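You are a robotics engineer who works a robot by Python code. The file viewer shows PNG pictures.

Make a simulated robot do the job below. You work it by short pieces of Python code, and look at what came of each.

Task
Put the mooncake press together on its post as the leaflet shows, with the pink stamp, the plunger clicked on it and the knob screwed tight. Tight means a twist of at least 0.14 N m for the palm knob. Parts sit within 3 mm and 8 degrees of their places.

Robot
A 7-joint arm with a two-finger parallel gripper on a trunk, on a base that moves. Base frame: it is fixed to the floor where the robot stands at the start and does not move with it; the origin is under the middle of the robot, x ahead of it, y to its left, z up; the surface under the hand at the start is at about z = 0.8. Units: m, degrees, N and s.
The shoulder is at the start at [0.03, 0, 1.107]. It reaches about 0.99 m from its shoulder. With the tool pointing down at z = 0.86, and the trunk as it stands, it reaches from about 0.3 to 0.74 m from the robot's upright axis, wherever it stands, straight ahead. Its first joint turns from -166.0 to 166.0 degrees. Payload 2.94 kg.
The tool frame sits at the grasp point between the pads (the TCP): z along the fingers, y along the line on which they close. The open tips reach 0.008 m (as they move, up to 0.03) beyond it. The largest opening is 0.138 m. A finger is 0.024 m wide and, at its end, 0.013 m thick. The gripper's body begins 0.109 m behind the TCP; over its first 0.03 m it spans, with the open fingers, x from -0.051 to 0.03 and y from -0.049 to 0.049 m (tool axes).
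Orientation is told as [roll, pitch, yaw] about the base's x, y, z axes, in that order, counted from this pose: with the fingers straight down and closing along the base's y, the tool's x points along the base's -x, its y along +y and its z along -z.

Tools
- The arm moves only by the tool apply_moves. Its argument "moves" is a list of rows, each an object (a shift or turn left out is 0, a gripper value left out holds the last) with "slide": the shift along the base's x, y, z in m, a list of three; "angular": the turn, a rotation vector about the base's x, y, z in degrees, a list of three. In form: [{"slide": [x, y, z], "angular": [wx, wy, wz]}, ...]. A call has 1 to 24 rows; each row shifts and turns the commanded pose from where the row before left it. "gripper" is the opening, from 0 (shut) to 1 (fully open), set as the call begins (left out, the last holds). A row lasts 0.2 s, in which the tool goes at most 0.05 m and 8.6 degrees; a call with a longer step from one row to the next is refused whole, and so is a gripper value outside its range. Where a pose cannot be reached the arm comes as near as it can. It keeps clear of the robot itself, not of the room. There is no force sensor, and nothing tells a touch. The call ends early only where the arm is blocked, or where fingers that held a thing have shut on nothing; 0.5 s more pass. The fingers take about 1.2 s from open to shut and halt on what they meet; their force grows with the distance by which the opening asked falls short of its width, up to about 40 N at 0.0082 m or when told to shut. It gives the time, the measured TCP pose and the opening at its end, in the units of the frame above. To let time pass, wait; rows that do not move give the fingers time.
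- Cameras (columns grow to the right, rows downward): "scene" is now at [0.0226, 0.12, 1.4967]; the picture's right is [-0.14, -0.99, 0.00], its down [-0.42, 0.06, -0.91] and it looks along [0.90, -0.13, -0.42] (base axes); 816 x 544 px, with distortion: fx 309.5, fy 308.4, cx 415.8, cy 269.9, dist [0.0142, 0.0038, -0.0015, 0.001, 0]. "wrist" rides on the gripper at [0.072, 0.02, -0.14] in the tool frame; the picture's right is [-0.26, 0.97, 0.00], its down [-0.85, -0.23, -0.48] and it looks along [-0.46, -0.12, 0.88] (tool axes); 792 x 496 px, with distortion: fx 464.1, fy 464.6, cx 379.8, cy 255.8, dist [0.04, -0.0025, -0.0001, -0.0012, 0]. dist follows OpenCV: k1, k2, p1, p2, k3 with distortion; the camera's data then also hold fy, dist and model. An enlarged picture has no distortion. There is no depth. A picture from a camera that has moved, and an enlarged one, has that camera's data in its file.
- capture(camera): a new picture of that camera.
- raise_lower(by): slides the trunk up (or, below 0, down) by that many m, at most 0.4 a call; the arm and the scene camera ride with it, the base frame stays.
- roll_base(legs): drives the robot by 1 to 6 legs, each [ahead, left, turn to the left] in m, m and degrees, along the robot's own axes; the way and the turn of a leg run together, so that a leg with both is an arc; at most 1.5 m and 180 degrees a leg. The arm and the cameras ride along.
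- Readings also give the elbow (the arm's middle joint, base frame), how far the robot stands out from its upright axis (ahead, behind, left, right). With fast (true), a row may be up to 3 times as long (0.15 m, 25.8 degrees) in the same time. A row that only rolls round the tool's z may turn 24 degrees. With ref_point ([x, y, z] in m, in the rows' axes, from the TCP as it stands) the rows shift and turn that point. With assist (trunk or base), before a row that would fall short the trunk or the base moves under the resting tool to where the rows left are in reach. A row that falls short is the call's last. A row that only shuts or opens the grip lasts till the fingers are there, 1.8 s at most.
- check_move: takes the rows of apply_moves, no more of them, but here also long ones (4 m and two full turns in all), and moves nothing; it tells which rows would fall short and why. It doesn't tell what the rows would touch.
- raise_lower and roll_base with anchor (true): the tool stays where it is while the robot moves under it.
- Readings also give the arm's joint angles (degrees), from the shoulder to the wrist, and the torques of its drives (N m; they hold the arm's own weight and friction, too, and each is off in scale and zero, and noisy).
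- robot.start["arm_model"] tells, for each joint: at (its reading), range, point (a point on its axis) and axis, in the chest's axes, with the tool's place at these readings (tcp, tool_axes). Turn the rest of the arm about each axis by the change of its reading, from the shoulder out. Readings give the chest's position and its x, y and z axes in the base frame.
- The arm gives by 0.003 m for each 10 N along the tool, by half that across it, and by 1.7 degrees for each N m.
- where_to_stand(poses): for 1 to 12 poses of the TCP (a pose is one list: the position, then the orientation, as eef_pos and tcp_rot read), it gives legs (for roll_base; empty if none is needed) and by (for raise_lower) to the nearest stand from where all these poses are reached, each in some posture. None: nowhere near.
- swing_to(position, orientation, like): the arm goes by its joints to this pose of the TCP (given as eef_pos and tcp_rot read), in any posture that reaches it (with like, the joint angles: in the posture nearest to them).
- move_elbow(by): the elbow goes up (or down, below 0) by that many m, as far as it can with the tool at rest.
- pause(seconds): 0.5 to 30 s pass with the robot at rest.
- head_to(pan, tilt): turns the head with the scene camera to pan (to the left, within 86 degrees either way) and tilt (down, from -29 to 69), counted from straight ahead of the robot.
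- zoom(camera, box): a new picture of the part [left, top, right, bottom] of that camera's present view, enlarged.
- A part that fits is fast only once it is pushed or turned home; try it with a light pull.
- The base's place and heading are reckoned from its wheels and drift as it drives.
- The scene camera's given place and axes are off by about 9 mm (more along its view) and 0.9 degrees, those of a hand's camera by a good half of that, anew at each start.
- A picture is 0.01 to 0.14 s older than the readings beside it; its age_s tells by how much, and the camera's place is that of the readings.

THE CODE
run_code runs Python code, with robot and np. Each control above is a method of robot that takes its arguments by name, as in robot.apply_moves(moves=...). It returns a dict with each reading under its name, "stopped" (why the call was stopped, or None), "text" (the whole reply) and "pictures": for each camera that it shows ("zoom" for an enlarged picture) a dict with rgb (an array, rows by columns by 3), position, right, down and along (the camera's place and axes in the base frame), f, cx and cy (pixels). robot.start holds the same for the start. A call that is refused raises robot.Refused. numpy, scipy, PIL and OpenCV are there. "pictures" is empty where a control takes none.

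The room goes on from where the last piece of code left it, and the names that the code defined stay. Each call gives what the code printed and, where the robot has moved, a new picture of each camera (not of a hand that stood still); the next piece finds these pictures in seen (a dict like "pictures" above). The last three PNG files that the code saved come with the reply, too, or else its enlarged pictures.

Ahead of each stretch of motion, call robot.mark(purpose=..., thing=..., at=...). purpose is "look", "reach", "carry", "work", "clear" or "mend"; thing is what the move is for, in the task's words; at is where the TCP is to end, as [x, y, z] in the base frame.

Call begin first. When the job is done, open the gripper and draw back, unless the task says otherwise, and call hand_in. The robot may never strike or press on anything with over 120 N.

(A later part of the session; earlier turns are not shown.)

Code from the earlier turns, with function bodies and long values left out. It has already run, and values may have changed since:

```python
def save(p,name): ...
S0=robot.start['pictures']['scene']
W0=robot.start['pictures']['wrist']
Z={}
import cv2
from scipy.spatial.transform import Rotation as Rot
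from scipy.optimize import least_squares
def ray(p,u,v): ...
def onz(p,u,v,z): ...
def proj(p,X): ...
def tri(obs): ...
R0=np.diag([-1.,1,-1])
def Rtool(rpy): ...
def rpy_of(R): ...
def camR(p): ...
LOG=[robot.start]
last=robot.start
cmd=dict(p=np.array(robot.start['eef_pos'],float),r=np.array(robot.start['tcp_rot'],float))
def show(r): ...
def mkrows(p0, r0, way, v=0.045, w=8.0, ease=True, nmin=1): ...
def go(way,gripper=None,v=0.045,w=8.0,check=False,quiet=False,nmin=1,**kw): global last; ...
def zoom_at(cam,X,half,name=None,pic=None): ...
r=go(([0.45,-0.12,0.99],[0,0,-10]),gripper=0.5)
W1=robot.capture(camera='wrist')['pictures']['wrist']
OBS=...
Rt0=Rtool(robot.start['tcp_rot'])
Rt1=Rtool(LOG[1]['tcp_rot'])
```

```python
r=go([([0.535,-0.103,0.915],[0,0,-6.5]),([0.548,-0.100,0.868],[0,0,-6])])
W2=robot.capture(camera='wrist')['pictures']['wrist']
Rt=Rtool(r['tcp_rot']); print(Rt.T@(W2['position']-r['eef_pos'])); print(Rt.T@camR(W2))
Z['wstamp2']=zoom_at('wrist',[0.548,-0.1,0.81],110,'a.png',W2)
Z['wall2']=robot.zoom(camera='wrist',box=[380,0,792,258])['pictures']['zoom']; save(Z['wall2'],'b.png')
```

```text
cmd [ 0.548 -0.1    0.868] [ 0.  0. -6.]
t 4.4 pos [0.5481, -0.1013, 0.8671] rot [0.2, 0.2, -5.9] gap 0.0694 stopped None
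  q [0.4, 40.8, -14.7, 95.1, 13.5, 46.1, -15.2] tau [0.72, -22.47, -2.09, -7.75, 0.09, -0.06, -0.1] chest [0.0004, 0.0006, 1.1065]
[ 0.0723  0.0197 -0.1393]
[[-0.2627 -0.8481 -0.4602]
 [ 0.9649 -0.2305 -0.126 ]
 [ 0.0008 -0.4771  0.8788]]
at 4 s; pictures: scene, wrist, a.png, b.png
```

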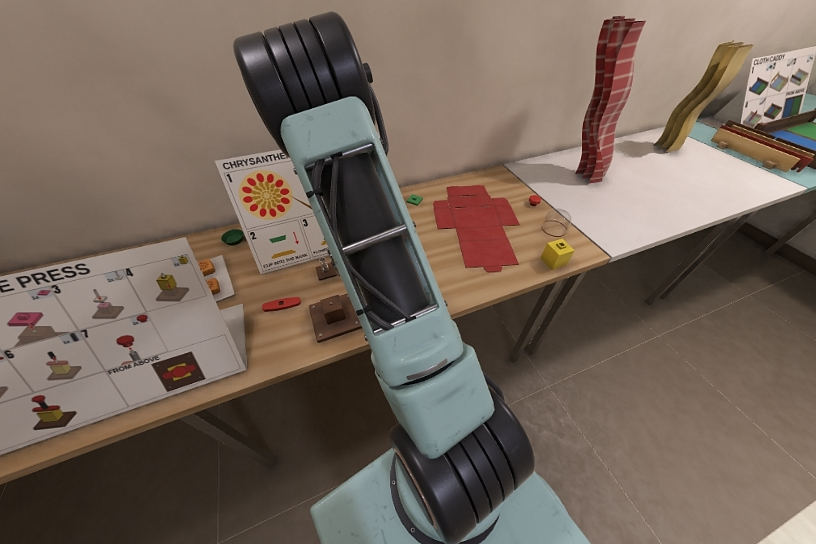

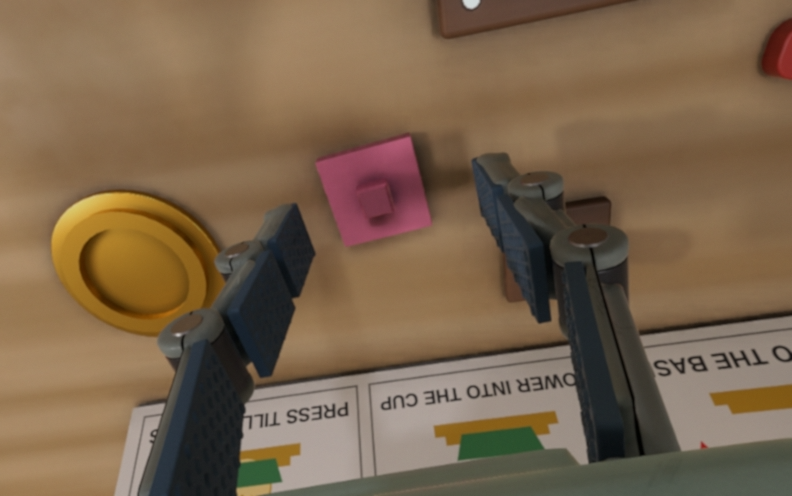

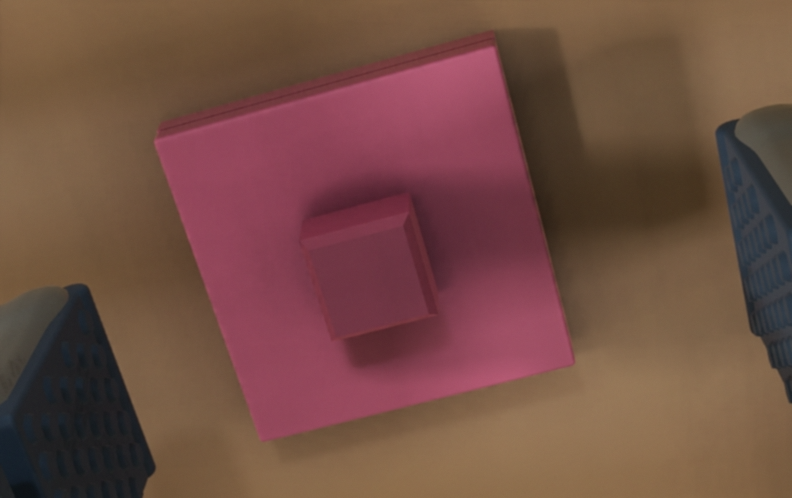

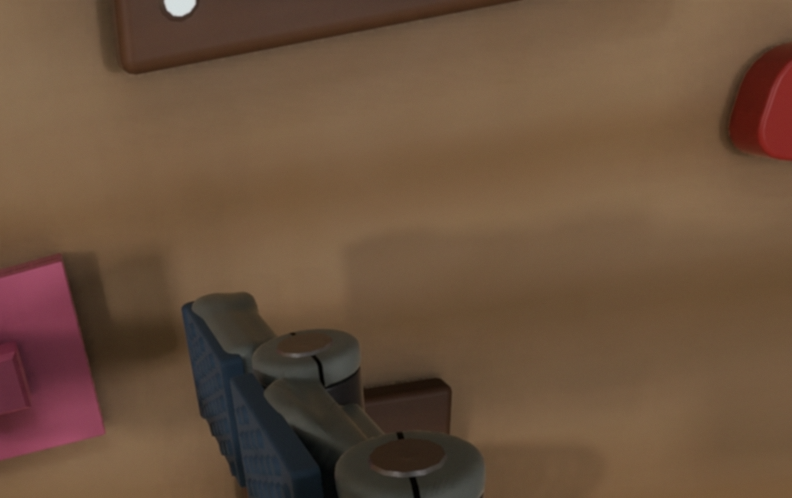

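```python
al=np.array([-0.4601,-0.125,0.879]); al/=np.linalg.norm(al)
ri=np.array([al[1],-al[0],0]); ri/=np.linalg.norm(ri); Rm=np.stack([ri,np.cross(al,ri),al],1); tm=np.array([0.072,0.0196,-0.1397])
print(Rm)
def toolpose(p):
    R=camR(p)@Rm.T; return np.array(p['position'])-R@tm,R
def corr(p,d):
    R=camR(p); q=dict(p); R2=R@Rot.from_rotvec(d[:3]).as_matrix()
    q['position']=np.array(p['position'])+R@d[3:6]; q['right'],q['down'],q['along']=R2.T; return q
def rz(a): return Rot.from_euler('z',a,degrees=True).as_matrix()
am=robot.start['arm_model']
def fk(q,chest):
    T=np.eye(4)
    for i in range(7):
        Ri=Rot.from_rotvec(np.array(am['axis'][i])*np.radians(q[i]-am['at'][i])).as_matrix(); Ti=np.eye(4); Ti[:3,:3]=Ri; pt=np.array(am['point'][i]); Ti[:3,3]=pt-Ri@pt; T=T@Ti
    return T[:3,:3]@am['tcp']+T[:3,3]+chest, T[:3,:3]@np.array(am['tool_axes']).T
for W,l in zip([W0,W1,W2],LOG):
    t,R=toolpose(W); t2,R2=fk(l['joint angles'],l['chest position']); print(t,rpy_of(R),'|',l['eef_pos'],l['tcp_rot'],'|',t2,rpy_of(R2))
# general fit
class Fit:
    def __init__(s): s.par={}; s.obs=[]
    def add(s,n,v,sig=None): s.par[n]=(np.atleast_1d(np.array(v,float)),None if sig is None else np.broadcast_to(np.array(sig,float),np.atleast_1d(v).shape))
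    def ob(s,pic,cam,fn,uv,sig=2.0,tag=''): s.obs.append((pic,cam,fn,np.array(uv,float),sig,tag))
    def unpack(s,x):
        P={};i=0
        for n,(v,g) in s.par.items():
            P[n]=x[i:i+len(v)] if len(v)>1 else x[i]; i+=len(v)
        return P
    def pic(s,pic,cam,P):
        p={k:v for k,v in Z[pic].items() if k!='rgb'}
        for c in cam: p=corr(p,P[c])
        return p
    def res(s,x):
        P=s.unpack(x); out=[]; cache={}
        for pic,cam,fn,uv,sig,tag in s.obs:
            if (pic,cam) not in cache: cache[pic,cam]=s.pic(pic,cam,P)
            p=cache[pic,cam]; X=fn(P)-p['position']; d=X@p['along']
            out.append((np.array([X@p['right']/d*p['f']+p['cx'],X@p['down']/d*p['f']+p['cy']])-uv)/sig)
        for n,(v,g) in s.par.items():
            if g is not None: out.append((np.atleast_1d(P[n])-v)/g)
        return np.concatenate(out)
    def solve(s,pr=True,only=None):
        x0=np.concatenate([v for v,g in s.par.values()])
        so=least_squares(s.res,x0,x_scale='jac'); C=np.linalg.pinv(so.jac.T@so.jac,rcond=1e-18,hermitian=True)
        P=s.unpack(so.x); E=s.unpack(np.sqrt(np.abs(np.diag(C))))
        if pr:
            for n in P:
                if only is None or n in only: print(n,np.round(P[n],4),'+-',np.round(E[n],4))
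            rr=so.fun[:2*len(s.obs)].reshape(-1,2); print('rms',np.sqrt((rr**2).mean()),[(o[0],o[5],np.round(e*o[4],1).tolist()) for o,e in zip(s.obs,rr) if np.abs(e).max()>2])
        s.P=P; return P
F=Fit()
F.add('w',np.zeros(6),[0.007]*3+[0.004]*3)
for k in ['v0','v1','v2']: F.add(k,np.zeros(6),[0.0008]*3+[0.0004]*3)
F.add('stamp',[0.548,-0.1,0.81,-6]); F.add('stw',0.021); F.add('sth',0.008)
F.add('post',[0.456,0.01,0.86,-11]); F.add('pw',0.021); F.add('scw',0.042); F.add('scz',0.818); F.add('pinh',0.004)
F.add('padw',0.012,0.001); F.add('padL',0.028); F.add('tip138',0.008,0.0007); F.add('tip69',0.025); F.add('padoff',0.0,0.0005)
def sq(name,wn,sx,sy,dz=lambda P:0): return lambda P: P[name][:3]+rz(P[name][3])@np.array([sx*P[wn],sy*P[wn],dz(P)])
cs=dict(A=(-1,-1),B=(-1,1),C=(1,1),D=(1,-1))
for pic,v,pts in [('wstamp0','v0',dict(A=(120,88),B=(313,64),C=(321,221),D=(137,245),Ab=(117,73),Bb=(307,47))),('wstamp1','v1',dict(A=(188,181),B=(504,80),C=(579,354),D=(280,445),Ab=(183,158),Bb=(495,59))),('wstamp2','v2',dict(A=(155,141),B=(497,44),C=(575,364),D=(263,441),Ab=(160,124),Bb=(493,30)))]:
    for k,uv in pts.items(): F.ob(pic,('w',v),sq('stamp','stw',*cs[k[0]],dz=(lambda P:-P['sth']) if len(k)>1 else (lambda P:0)),uv,1.5,k)
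scz=lambda P:P['scz']-P['post'][2]
F.ob('wpost0',('w','v0'),sq('post','scw',1,-1,scz),(291,393),1); F.ob('wpost0',('w','v0'),sq('post','scw',-1,-1,scz),(314,151),1)
F.ob('wpost1',('w','v1'),sq('post','scw',1,-1,scz),(200.5,416.5),1); F.ob('wpost1',('w','v1'),sq('post','scw',1,1,scz),(614.5,317),1)
F.ob('wall2',('w','v2'),sq('post','scw',1,-1,scz),(180,1.5),2)
for pic,v,k,uv in [('wpost0','v0','A',(424,260)),('wpost0','v0','D',(408,387)),('wpost1','v1','A',(350,79)),('wpost1','v1','D',(366,332)),('wpost1','v1','B',(611,10)),('wpost1','v1','C',(610,270))]: F.ob(pic,('w',v),sq('post','pw',*cs[k]),uv,2.5,k)
F.ob('wpost1',('w','v1'),sq('post','pw',0,0,lambda P:P['pinh']),(491,179.5),1)
def pad(pic,g,tip,sy,sx,base):
    t,R=toolpose(Z[pic]); return lambda P: t+R@np.array([sx*P['padw'],sy*(g/2+P['padoff']),P[tip]-base*P['padL']])
for pic,g,tip,sy,pts in [('fL0',0.1382,'tip138',-1,[(491,54),(587,243),(340,228),(462,441)]),('fR0',0.1382,'tip138',1,[(177,71),(190,313),(362,190),(360,465)]),('fL1',0.0694,'tip69',-1,[(420,70),(498,277),(337,225),(433,447)]),('fR1',0.0694,'tip69',1,[(205,97),(245,324),(296,210),(325,468)])]:
    for (sx,b),uv in zip([(1,0),(-1,0),(1,1),(-1,1)],pts): F.ob(pic,('w',),pad(pic,g,tip,sy,sx,b),uv,3,str((sx,b)))
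P=F.solve()
```

```text
[[-0.2622 -0.8483 -0.4601]
 [ 0.965  -0.2305 -0.125 ]
 [ 0.     -0.4768  0.879 ]]
[ 0.3108 -0.1614  1.1267] [ 0.0531 -0.0918 -0.0287] | [0.312, -0.162, 1.1279] [0.0, -0.1, 0.0] | [ 0.3111 -0.1612  1.1261] [-0.0123 -0.0012 -0.0125]
[ 0.4494 -0.12    0.9895] [  0.2153   0.2013 -10.1598] | [0.4487, -0.1218, 0.99] [0.2, 0.2, -10.2] | [ 0.4492 -0.121   0.9883] [  0.1529   0.3006 -10.1793]
[ 0.5478 -0.1013  0.8667] [ 0.1503  0.19   -5.9335] | [0.5481, -0.1013, 0.8671] [0.2, 0.2, -5.9] | [ 0.5483 -0.1001  0.8654] [ 0.1626  0.2391 -5.9338]
w [ 0.0038 -0.0147 -0.0121 -0.001   0.0052 -0.0018] +- [0.0018 0.0018 0.0011 0.0003 0.0005 0.0009]
v0 [-0.0005 -0.0001 -0.0001 -0.0001  0.0002  0.0001] +- [0.0007 0.0007 0.0008 0.0004 0.0004 0.0004]
v1 [-0.0005 -0.0009 -0.0001 -0.0006  0.0002 -0.    ] +- [0.0007 0.0007 0.0008 0.0003 0.0003 0.0004]
v2 [ 0.0003  0.0005  0.0004  0.0007 -0.0004 -0.0001] +- [0.0008 0.0008 0.0008 0.0004 0.0003 0.0004]
stamp [ 0.5508 -0.1082  0.808  -5.1733] +- [0.0007 0.0004 0.0015 0.1293]
stw 0.0218 +- 0.0001
sth 0.0072 +- 0.0003
post [  0.4569   0.0032   0.8592 -10.9012] +- [0.0006 0.0005 0.0014 0.1514]
pw 0.0211 +- 0.0002
scw 0.0429 +- 0.0002
scz 0.8144 +- 0.0015
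pinh 0.0033 +- 0.0006
padw 0.0118 +- 0.0001
padL 0.0335 +- 0.0003
tip138 0.0081 +- 0.0007
tip69 0.0276 +- 0.0008
padoff 0.0008 +- 0.0002
rms 1.2243283251834374 [('fR0', '(-1, 0)', [6.7, -10.8]), ('fR0', '(1, 1)', [-6.8, 2.9]), ('fL1', '(-1, 0)', [-6.5, -2.5]), ('fL1', '(1, 1)', [6.1, -4.4]), ('fR1', '(1, 0)', [8.2, -5.0]), ('fR1', '(-1, 0)', [7.9, -6.8]), ('fR1', '(1, 1)', [-14.7, 6.0]), ('fR1', '(-1, 1)', [-1.1, 7.3])]
at 4 s; pictures: none, as the robot has not moved
```

```python
t,R=toolpose(corr(W2,P['v2'])); print(t,rpy_of(R))
cmd['p']=t.copy(); cmd['r']=rpy_of(R)
robot.mark(purpose='reach',thing='pink stamp',at=[0.5508,-0.1082,0.833])
r=go([([0.5505,-0.1075,0.850],[0,0,-5.3]),([0.5508,-0.1082,0.833],[0,0,-5.2])],v=0.015)
W3=robot.capture(camera='wrist')['pictures']['wrist']; t,R=toolpose(W3); print(t,rpy_of(R))
Z['wstamp3']=zoom_at('wrist',[0.5508,-0.103,0.81],130,'a.png',W3)
```

```text
[ 0.5477 -0.1005  0.8666] [ 0.1918  0.1977 -5.9414]
cmd [ 0.5508 -0.1082  0.833 ] [ 0.   0.  -5.2]
t 5.2 pos [0.549, -0.108, 0.8335] rot [-0.2, -0.2, -5.5] gap 0.0694 stopped None
  q [1.9, 44.2, -13.7, 95.2, 14.2, 42.0, -16.9] tau [0.65, -23.67, -1.94, -7.36, 0.07, -0.08, -0.06] chest [0.0006, 0.0007, 1.1065]
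[ 0.5496 -0.1077  0.8332] [-0.0761 -0.1763 -5.4934]
at 5 s; pictures: scene, wrist, a.png
```

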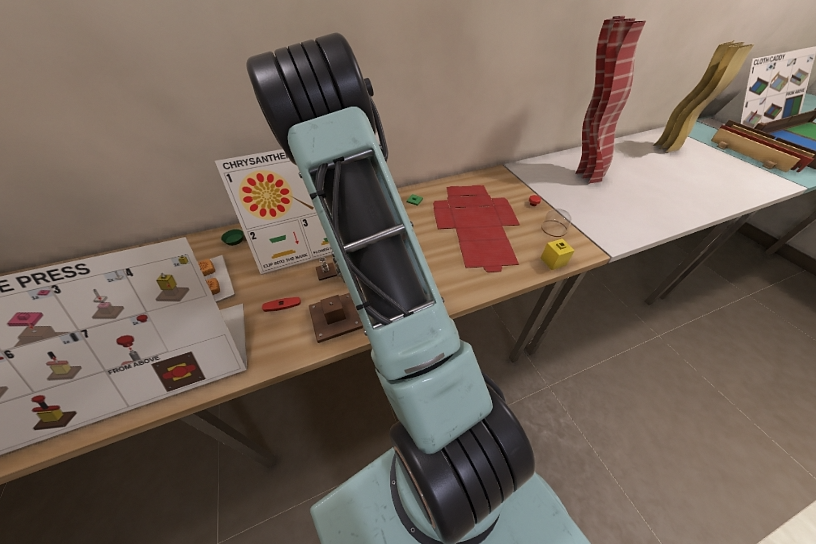

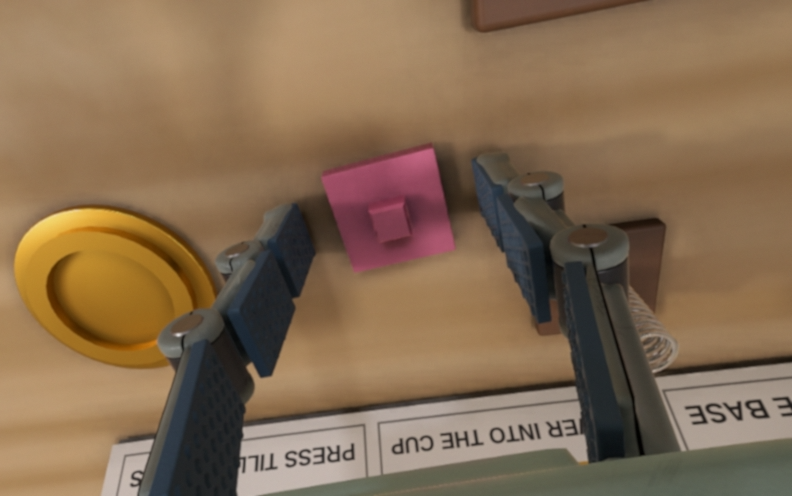

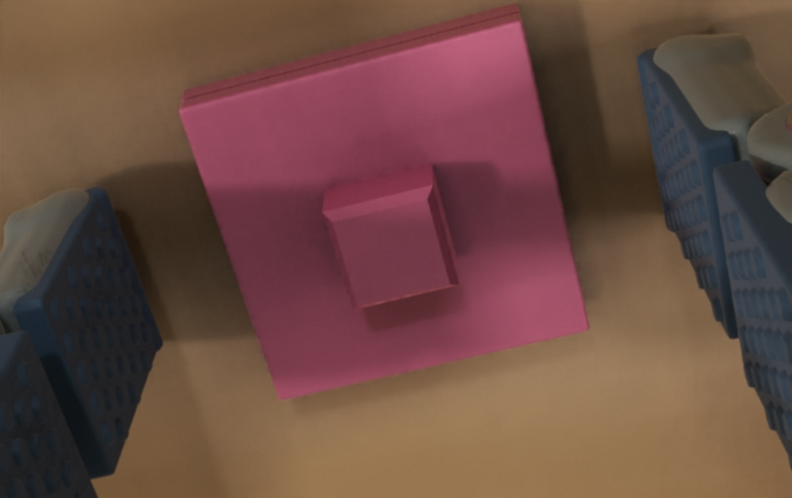

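```python
def grip(g,n=1):
    global last
    r=robot.apply_moves(moves=[{}]*n,gripper=g); last=r; LOG.append(r); show(r); return r
F.add('v3',np.zeros(6),[0.0008]*3+[0.0004]*3)
for k,uv in dict(A=(180,111),B=(520,19),C=(589,328),D=(282,399),Ab=(185,91),Bb=(516,3)).items(): F.ob('wstamp3',('w','v3'),sq('stamp','stw',*cs[k[0]],dz=(lambda P:-P['sth']) if len(k)>1 else (lambda P:0)),uv,1.5,k)
P=F.solve(only=['w','stamp','post','stw','sth','v3'])
r=grip(0.26)
Z['wstamp4']=zoom_at('wrist',[0.5508,-0.103,0.81],130,'a.png',W3)
```

```text
w [ 0.0037 -0.0145 -0.0121 -0.001   0.0052 -0.0018] +- [0.0016 0.0016 0.0011 0.0003 0.0004 0.0009]
stamp [ 0.5515 -0.1082  0.8067 -5.084 ] +- [0.0006 0.0003 0.0013 0.1133]
stw 0.0219 +- 0.0001
sth 0.0072 +- 0.0003
post [  0.4572   0.0035   0.8584 -10.8709] +- [0.0005 0.0004 0.0014 0.1499]
v3 [ 0.     -0.0003  0.0002 -0.0003 -0.0001 -0.0003] +- [0.0008 0.0008 0.0008 0.0003 0.0003 0.0004]
rms 1.1774036898101639 [('fR0', '(-1, 0)', [6.6, -10.8]), ('fR0', '(1, 1)', [-6.8, 3.0]), ('fL1', '(-1, 0)', [-6.5, -2.5]), ('fL1', '(1, 1)', [6.2, -4.4]), ('fR1', '(1, 0)', [8.2, -5.0]), ('fR1', '(-1, 0)', [7.9, -6.8]), ('fR1', '(1, 1)', [-14.6, 6.0]), ('fR1', '(-1, 1)', [-1.1, 7.3])]
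t 6.4 pos [0.549, -0.108, 0.834] rot [-0.2, -0.3, -5.5] gap 0.0441 stopped None
  q [1.9, 44.2, -13.7, 95.2, 14.2, 42.0, -16.9] tau [0.73, -22.74, -2.22, -7.61, 0.01, -0.01, -0.05] chest [0.0005, 0.0007, 1.1065]
at 6 s; pictures: scene, wrist, a.png
```

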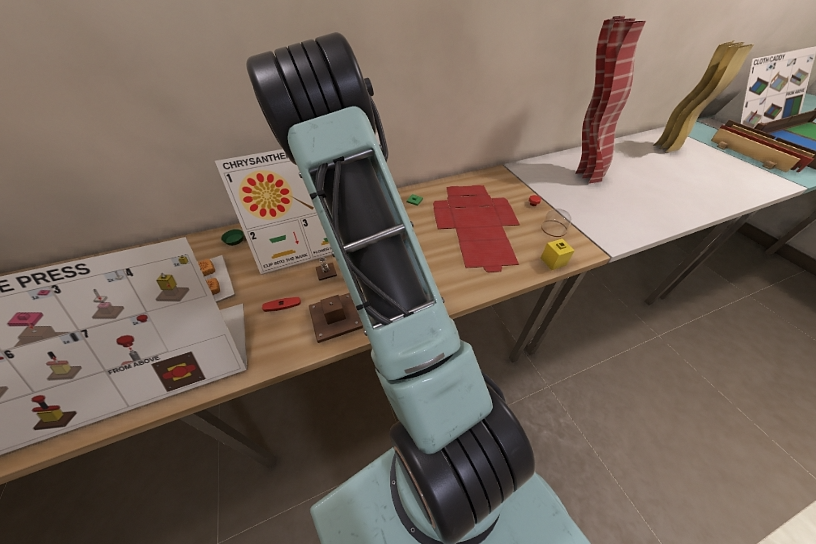

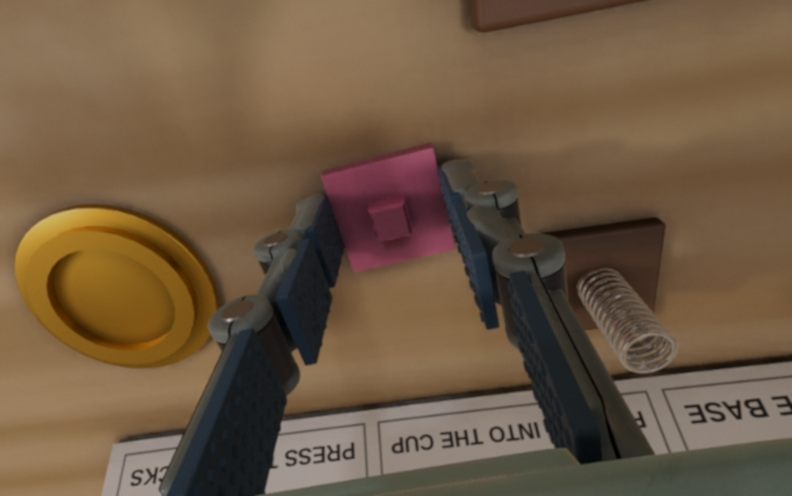

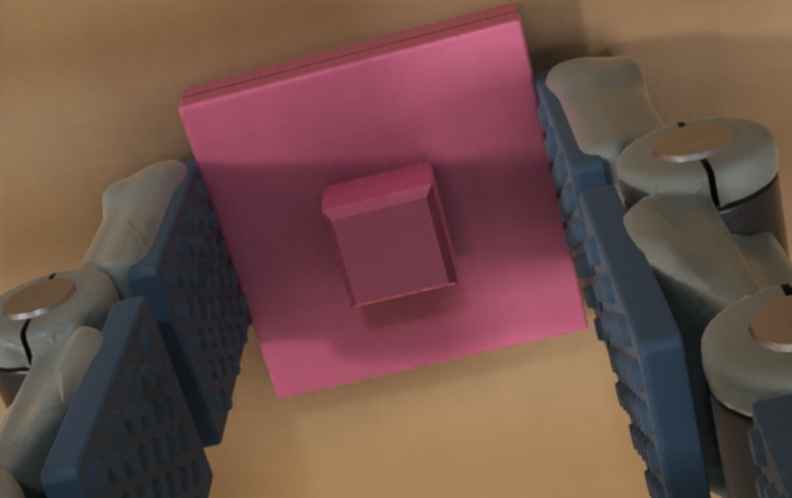

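```python
Z['wspring4']=robot.zoom(camera='wrist',box=[490,205,770,381])['pictures']['zoom']
robot.mark(purpose='carry',thing='pink stamp',at=[0.4555,0.0037,0.893])
r=go([([0.545,-0.104,0.875],[0,0,-5.5]),([0.505,-0.055,0.918],[0,0,-8]),([0.456,0.0035,0.910],[0,0,-11])],v=0.035)
W5=robot.capture(camera='wrist')['pictures']['wrist']; t,R=toolpose(W5); print(t,rpy_of(R))
Z['w5a']=robot.zoom(camera='wrist',box=[220,40,520,228])['pictures']['zoom']; save(Z['w5a'],'a.png')
Z['w5b']=robot.zoom(camera='wrist',box=[260,120,540,296])['pictures']['zoom']; save(Z['w5b'],'b.png')
```

```text
cmd [0.456  0.0035 0.91  ] [  0.   0. -11.]
t 8.3 pos [0.4557, 0.0034, 0.9118] rot [-0.2, -0.1, -11.0] gap 0.0441 stopped None
  q [-14.6, 23.6, -16.5, 116.6, 9.9, 41.0, 2.9] tau [1.06, -17.23, -1.09, -7.57, 0.11, 0.02, -0.1] chest [0.0008, 0.0007, 1.1065]
[0.4546 0.0048 0.9102] [ -0.032   -0.0078 -11.0499]
at 8 s; pictures: scene, wrist, a.png, b.png
```

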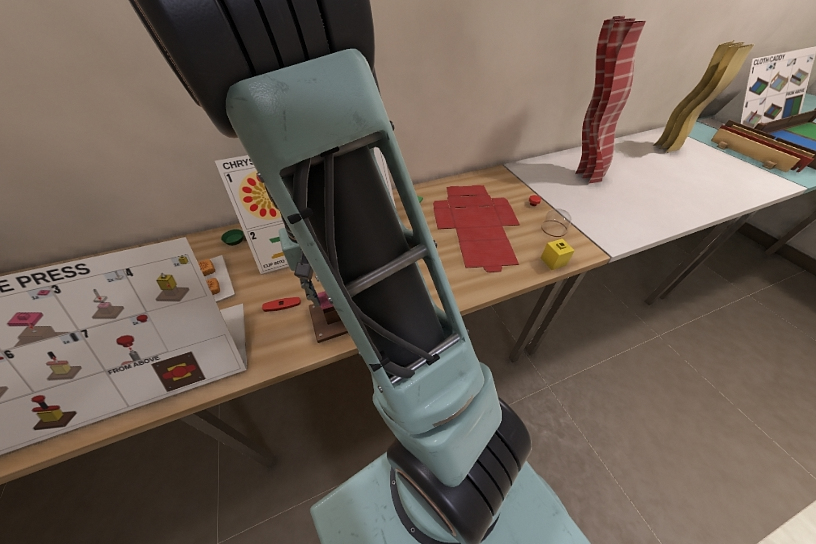

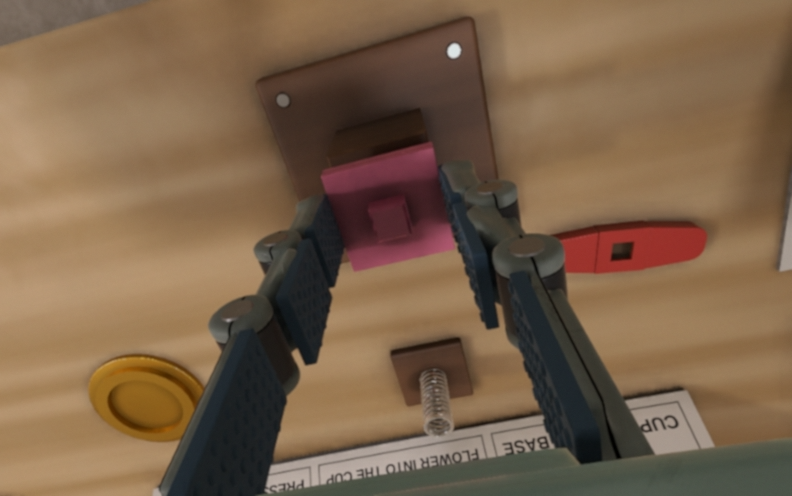

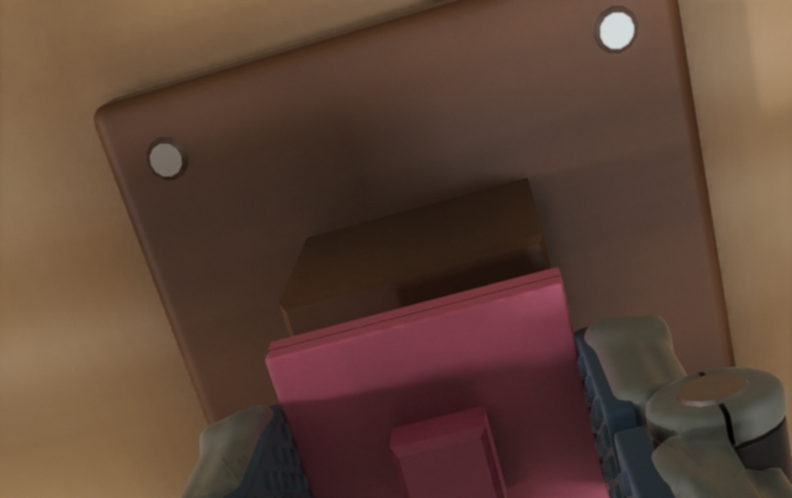

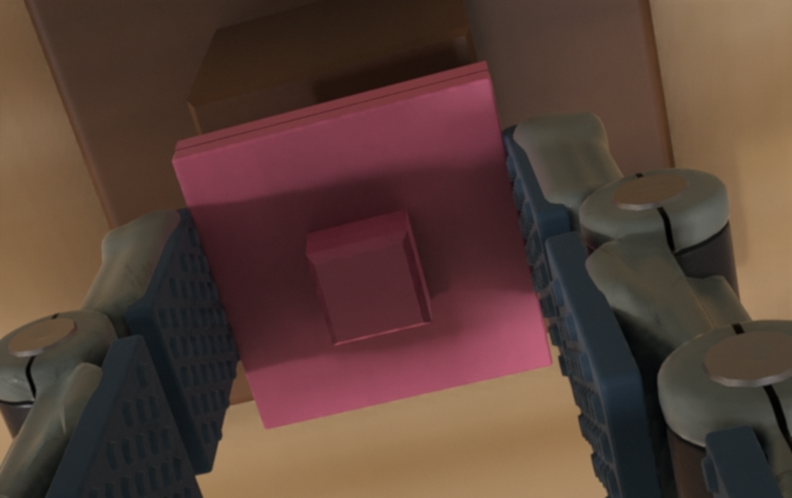

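```python
Z['w5bar']=robot.zoom(camera='wrist',box=[545,195,725,308])['pictures']['zoom']; save(Z['w5bar'],'a.png')
Z['w5spr']=robot.zoom(camera='wrist',box=[345,330,521,440])['pictures']['zoom']; save(Z['w5spr'],'b.png'); save(Z['wspring4'],'c.png')
def addv(k): F.add(k,np.zeros(6),[0.0008]*3+[0.0005]*3)
addv('v5'); F.add('plz',0.812)
F.ob('w5a',('w','v5'),sq('post','scw',-1,-1,scz),(165.5,160),1); F.ob('w5a',('w','v5'),sq('post','scw',-1,1,scz),(617.5,31),1)
F.ob('w5a',('w','v5'),sq('post','pw',-1,-1),(284,305),3,'A'); F.ob('w5a',('w','v5'),sq('post','pw',-1,1),(543,238),3,'B')
plz=lambda P:P['plz']-P['post'][2]
F.add('pw2',0.022)
F.ob('w5a',('w','v5'),sq('post','pw2',-1,-1,plz),(307,238),2,'Ab'); F.ob('w5a',('w','v5'),sq('post','pw2',-1,1,plz),(528,178),2,'Bb')
F.ob('wpost1',('w','v1'),sq('post','pw2',-1,-1,plz),(268,68),2,'Ab'); F.ob('wpost0',('w','v0'),sq('post','pw2',-1,-1,plz),(373,209),2,'Ab')
F.add('held',[0.456,0.004,0.884,-11])
for k,uv in dict(A=(173,160),B=(489,77),C=(552,364),D=(266,429),Ab=(177,142),Bb=(485,61)).items(): F.ob('w5b',('w','v5'),sq('held','stw',*cs[k[0]],dz=(lambda P:-P['sth']) if len(k)>1 else (lambda P:0)),uv,1.5,k)
F.par['stw']=(np.array([0.022]),np.array([0.0001]))
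P=F.solve(only=['w','stamp','post','stw','sth','v5','held','pw','pw2','plz','scz','pinh','scw'])
print(P['post']-P['held'])
```

```text
w [ 0.004  -0.0137 -0.0124 -0.0011  0.0052 -0.0018] +- [0.0015 0.0015 0.0011 0.0003 0.0004 0.0009]
stamp [ 0.5516 -0.1081  0.806  -5.0536] +- [0.0005 0.0003 0.0012 0.1121]
stw 0.0219 +- 0.0001
sth 0.0073 +- 0.0002
post [  0.4568   0.0037   0.8581 -10.8303] +- [0.0004 0.0004 0.0012 0.1164]
pw 0.0213 +- 0.0001
scw 0.0431 +- 0.0001
scz 0.8136 +- 0.0012
pinh 0.0036 +- 0.0006
v5 [-0.0005  0.0003  0.      0.0003  0.0008  0.0004] +- [0.0008 0.0008 0.0008 0.0004 0.0003 0.0004]
plz 0.8124 +- 0.0015
pw2 0.022 +- 0.0002
held [  0.4579   0.0041   0.8824 -10.7029] +- [0.0005 0.0004 0.0013 0.1873]
rms 1.0708235299912299 [('wstamp2', 'Ab', [3.0, -0.7]), ('fR0', '(-1, 0)', [6.4, -10.5]), ('fR0', '(1, 1)', [-6.6, 3.2]), ('fL1', '(-1, 0)', [-6.7, -2.6]), ('fL1', '(1, 1)', [6.3, -4.6]), ('fR1', '(1, 0)', [8.2, -4.8]), ('fR1', '(-1, 0)', [7.8, -6.7]), ('fR1', '(1, 1)', [-14.3, 6.1]), ('fR1', '(-1, 1)', [-1.0, 7.4])]
[-0.0011 -0.0004 -0.0243 -0.1274]
at 8 s; pictures: a.png, b.png, c.png
```

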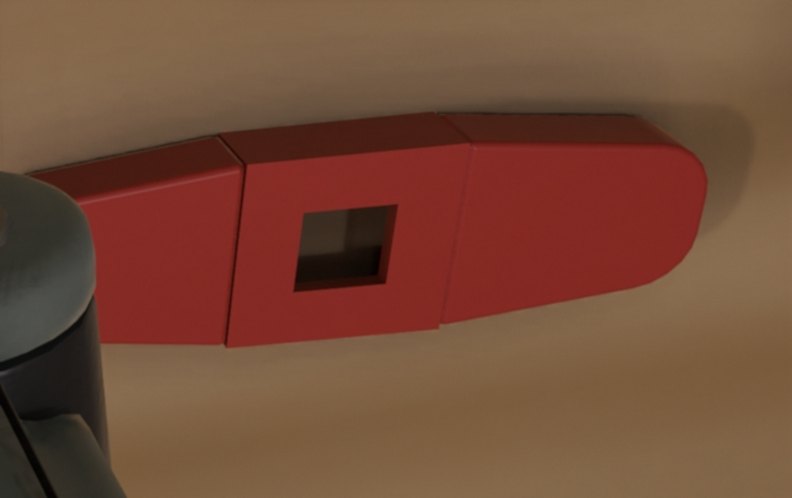

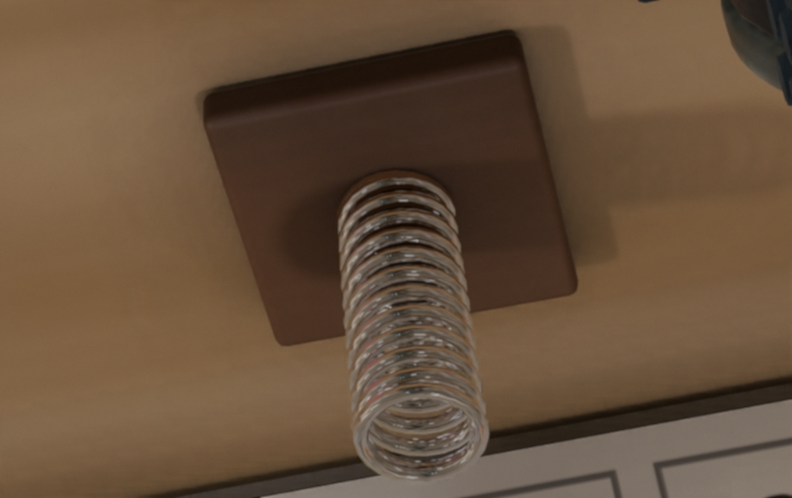

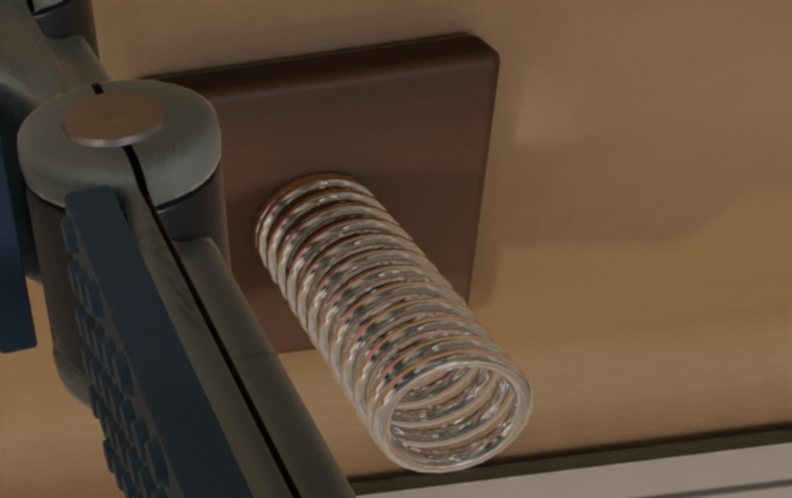

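```python
def rel(d,dyaw=0,dr=(0,0),**kw):
    return go((cmd['p']+np.array(d),cmd['r']+np.array([dr[0],dr[1],dyaw])),**kw)
def blob(z,uv,rad):
    im=z['rgb'].astype(float); g=cv2.GaussianBlur(im[...,2],(0,0),1.0)
    H,W=g.shape; yy,xx=np.mgrid[:H,:W]; m=(xx-uv[0])**2+(yy-uv[1])**2<rad**2
    bg=np.median(g[m]); hi=np.percentile(g[m],99.3)
    n,lab,st,c=cv2.connectedComponentsWithStats(((g>bg+0.6*(hi-bg))&m).astype(np.uint8))
    i=1+np.argmax(st[1:,4]); return c[i],st[i,4]
def locate(screws=((-1,-1),(-1,1)),guess=np.zeros(3),pr=True):
    # shift to add to the given camera place so that it agrees with the post's screws
    Wp=robot.capture(camera='wrist')['pictures']['wrist']; Wc=corr(Wp,P['w'])
    A=np.zeros((3,3));b=np.zeros(3);info=[]
    for s in screws:
        X=sq('post','scw',*s,scz)(P); z=zoom_at('wrist',X-guess,66,None,Wc); zc=corr(z,P['w'])
        c,a=blob(z,proj(zc,X-guess)[0],130); o,d=ray(zc,*c); M=np.eye(3)-np.outer(d,d); A+=M; b+=M@(X-o); info.append((a,M,X-o))
    sh=np.linalg.solve(A,b); t,R=toolpose(Wp)
    if pr: print('shift',sh,'areas',[i[0] for i in info],'res',[round(float(np.linalg.norm(M@(sh-e))),4) for a,M,e in info],'tool',t+sh,rpy_of(R))
    return t+sh,R,sh,Wp
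t5,R5,sh,_=locate()
tt,RR=toolpose(corr(W5,P['v5'])); print(tt); inhand=RR.T@(P['held'][:3]-tt); print('inhand',inhand)
r=rel([-0.0011,-0.0004,-0.011],-0.1,v=0.006)
t,R,sh,W6=locate(); print('stamp - post',t+R@inhand-P['post'][:3])
```

```text
shift [ 0.0012 -0.     -0.0001] areas [np.int32(4098), np.int32(4898)] res [0.0, 0.0] tool [0.4558 0.0047 0.9101] [ -0.032   -0.0078 -11.0499]
[0.4556 0.0047 0.9102]
inhand [-0.0023 -0.0002  0.0278]
cmd [0.4549 0.0031 0.899 ] [  0.    0.  -11.1]
t 9.2 pos [0.4544, 0.0029, 0.9008] rot [-0.1, -0.2, -11.0] gap 0.0441 stopped None
  q [-15.8, 24.9, -18.1, 117.1, 11.8, 39.5, 1.2] tau [0.85, -16.43, -1.53, -7.4, 0.04, -0.12, -0.04] chest [0.0005, 0.0007, 1.1064]
shift [-0.0002  0.0016 -0.0001] areas [np.int32(4378), np.int32(5296)] res [0.0001, 0.0001] tool [0.4543 0.0042 0.9   ] [ -0.0812  -0.1593 -10.8992]
stamp - post [-0.0002 -0.0001  0.0141]
at 9 s; pictures: scene, wrist, 056_zoom.png, 059_zoom.png, 060_zoom.png
```

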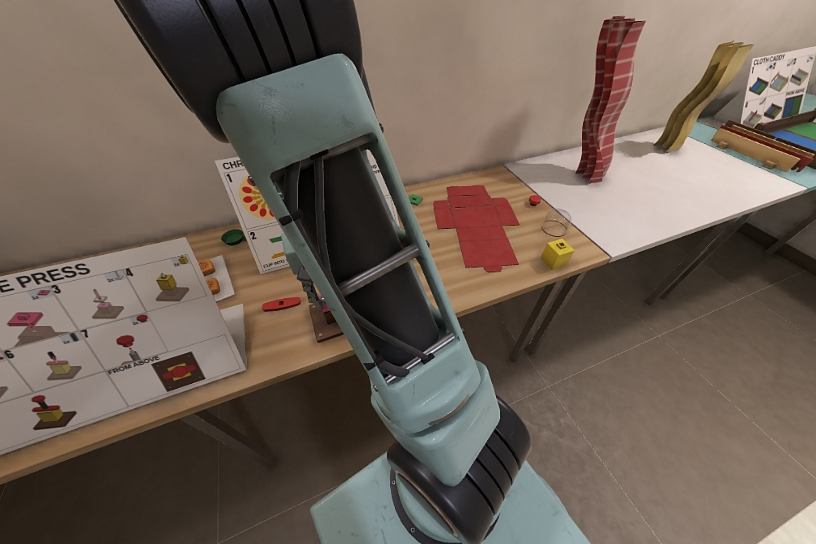

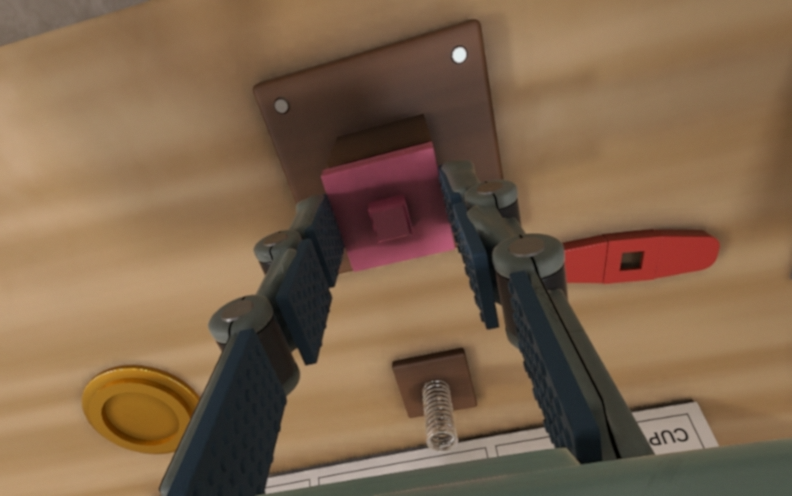

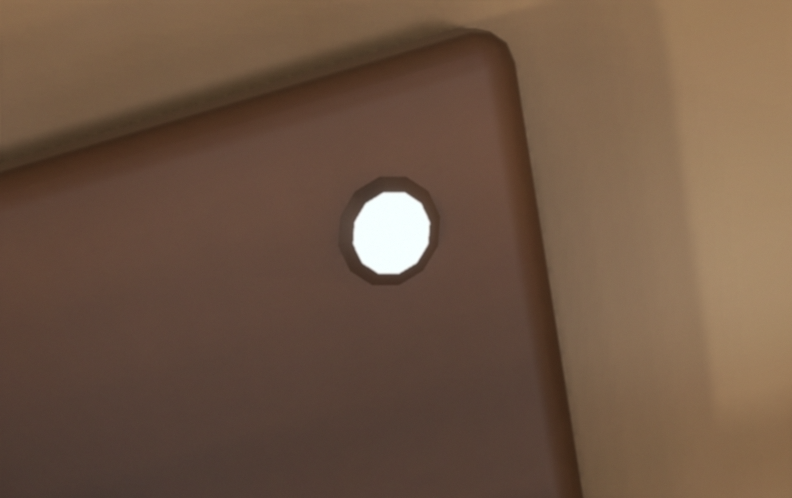

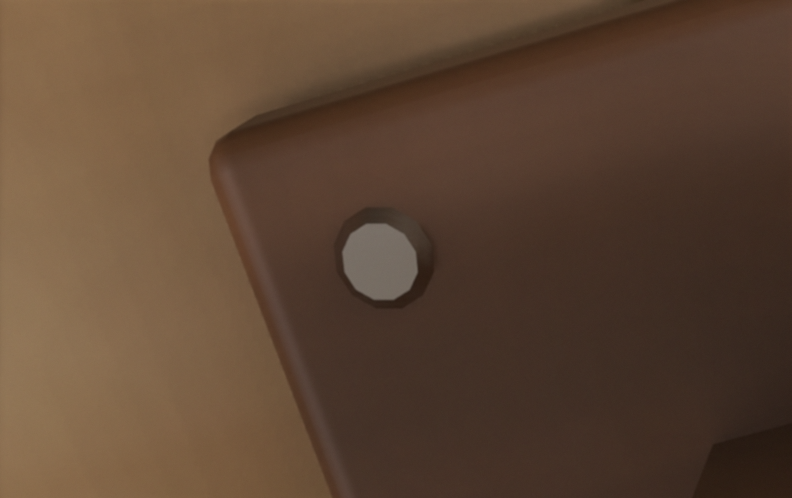

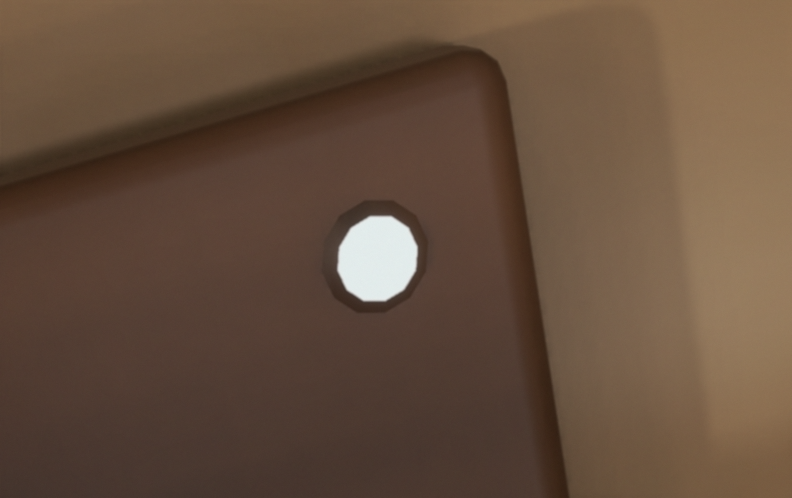

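```python
r=rel([0.0001,0.0,-0.009],v=0.004)
t,R,sh,W7=locate(); print('stamp - post',t+R@inhand-P['post'][:3])
Z['w7']=robot.zoom(camera='wrist',box=[260,120,540,296])['pictures']['zoom']; save(Z['w7'],'a.png')
zoom_at('scene',P['post'][:3],50,'b.png');
```

```text
cmd [0.455  0.0031 0.89  ] [  0.    0.  -11.1]
t 10.0 pos [0.4542, 0.0024, 0.8944] rot [-0.2, -0.2, -11.0] gap 0.0441 stopped None
  q [-15.5, 25.7, -17.8, 117.3, 12.1, 38.5, 0.9] tau [0.88, -14.33, -1.57, -6.15, 0.05, -0.15, -0.06] chest [0.0002, 0.0007, 1.1065]
shift [ 0.0001  0.0002 -0.0002] areas [np.int32(4610), np.int32(5594)] res [0.0, 0.0] tool [0.4547 0.0041 0.8935] [ -0.0582  -0.0569 -11.0317]
stamp - post [ 0.0001 -0.0002  0.0076]
at 10 s; pictures: scene, wrist, a.png, b.png
```

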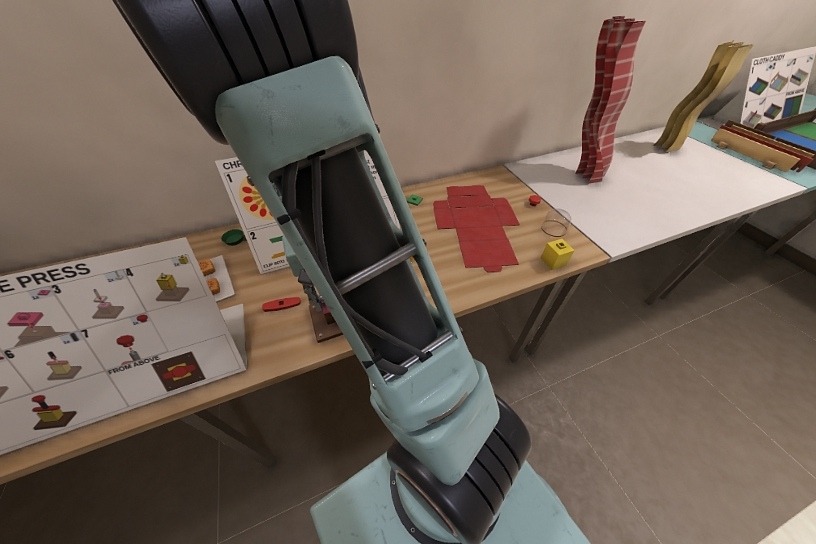

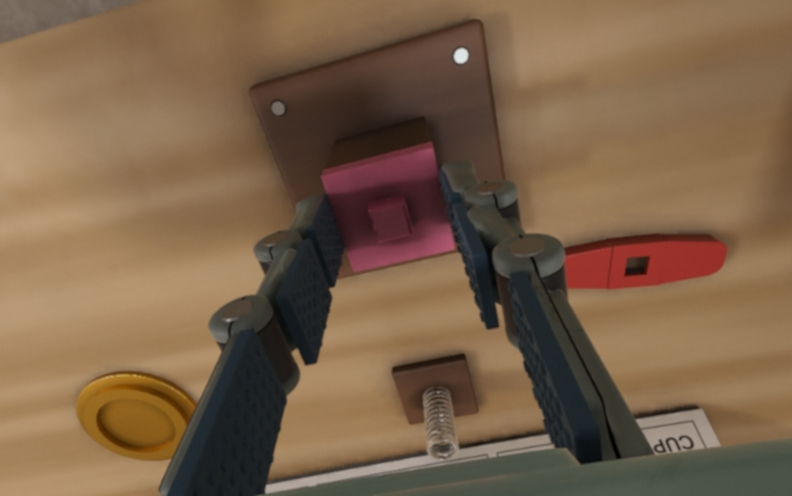

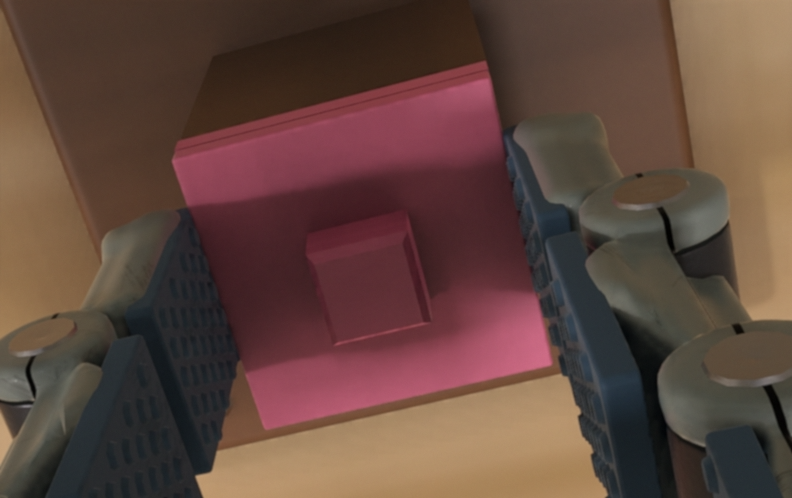

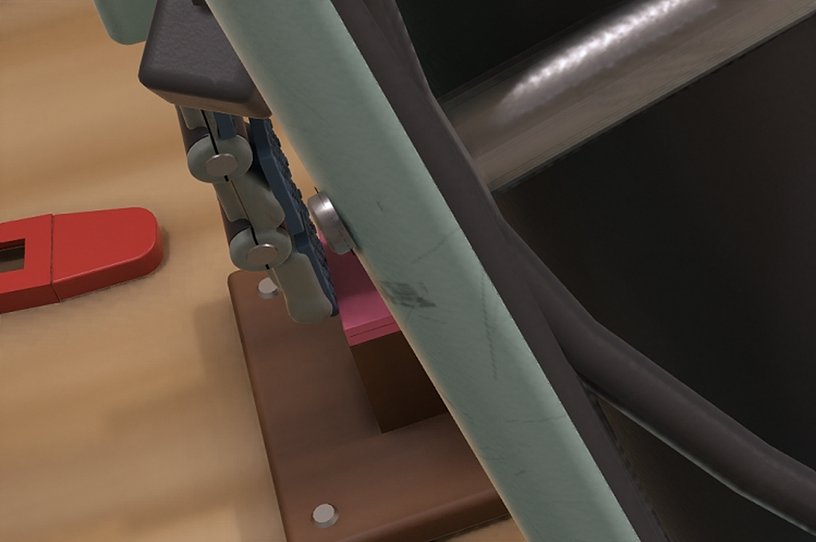

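```python
robot.mark(purpose='clear',thing='pink stamp',at=[0.455,0.003,1.04])
r=grip(0.5)
r=rel([0,0,0.15])
t,R,sh,W8=locate()
Z['w8']=zoom_at('wrist',P['post'][:3],70,'a.png',W8); sh8=sh
robot.mark(purpose='look',thing='plunger',at=[0.455,0.003,1.04])
r=robot.head_to(pan=35,tilt=35)
```

```text
t 10.8 pos [0.4544, 0.0024, 0.8906] rot [-0.2, -0.2, -11.0] gap 0.069 stopped None
  q [-15.4, 25.9, -17.7, 117.5, 12.2, 38.1, 0.8] tau [0.74, -17.23, -1.59, -7.21, 0.07, -0.04, -0.07] chest [0.0006, 0.0007, 1.1064]
cmd [0.455  0.0031 1.04  ] [  0.    0.  -11.1]
t 12.1 pos [0.4528, 0.0019, 1.0396] rot [-0.1, -0.4, -11.0] gap 0.069 stopped None
  q [-18.6, 11.3, -20.5, 108.8, 4.4, 60.3, 7.3] tau [1.21, -13.9, -1.09, -10.12, 0.09, 0.0, -0.08] chest [0.0006, 0.0007, 1.1064]
shift [-0.0004 -0.0007  0.0002] areas [np.int32(1872), np.int32(2136)] res [0.0001, 0.0001] tool [0.4536 0.0031 1.0403] [ -0.0548  -0.2736 -10.8825]
at 14 s; pictures: scene, wrist, a.png
```

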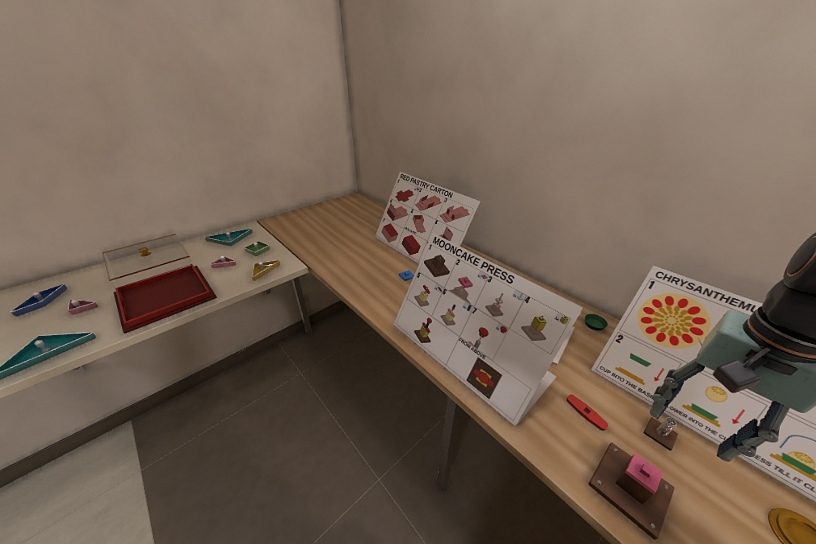

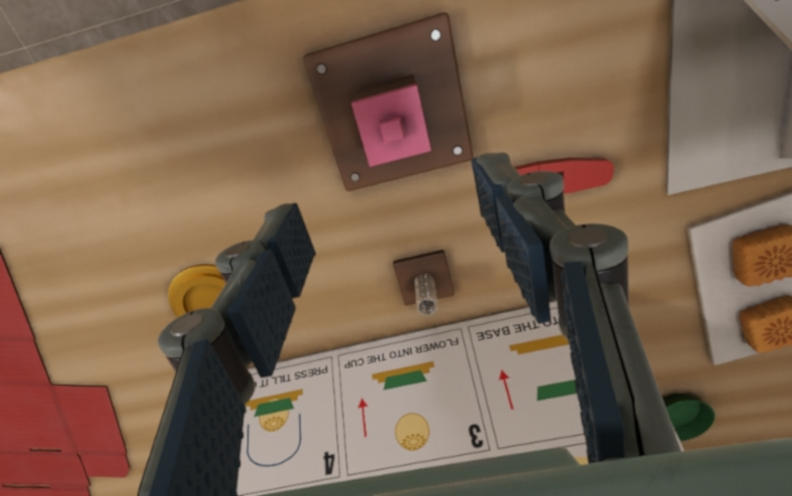

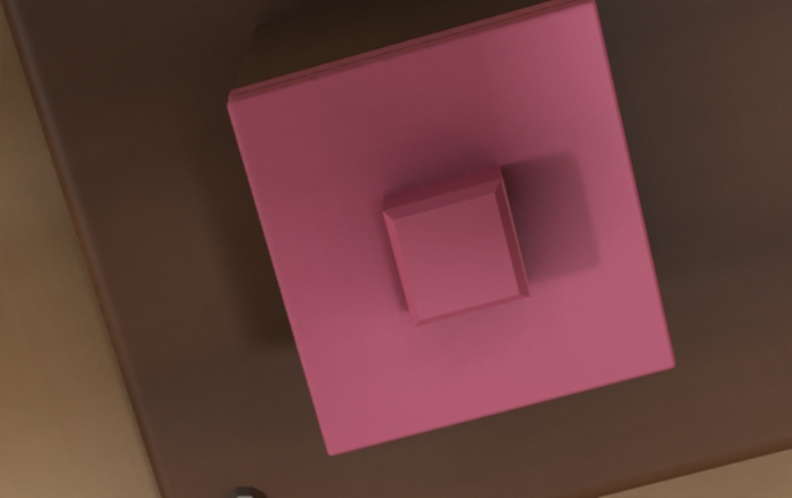

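```python
S8=seen['scene']
def onplane(p,u,v,pt,n):
    o,d=ray(p,u,v); return o+d*((np.array(pt)-o)@n)/(d@n)
n=np.array([0.208,0.978,0])
print('moon TL',onplane(S0,156,335,[0.5308,0.6522,0.8],n),'chr TR',onplane(S0,528,290,[0.623,-0.2908,0.8],n))
cl=onz(S0,68,369,0.8); print('carton BL',cl,'TL',onplane(S0,84,269,cl,n))
print('table back',onz(S0,300,333,0.8),onz(S0,560,348,0.8),'tray',onz(W8,690,229,0.81),onz(W8,713,364,0.81))
save(robot.zoom(camera='scene',box=[340,160,640,360])['pictures']['zoom'],'a.png')
save(robot.zoom(camera='scene',box=[0,190,330,400])['pictures']['zoom'],'b.png')
```

```text
moon TL [0.6819 0.6201 1.0621] chr TR [ 0.7675 -0.3215  1.0582]
carton BL [0.9304 1.0808 0.8   ] TL [1.0897 1.0469 1.0686]
table back [1.0149 0.4083 0.8   ] [ 0.7979 -0.4944  0.8   ] tray [0.6632 0.2014 0.81  ] [0.8307 0.1978 0.81  ]
at 14 s; pictures: a.png, b.png
```

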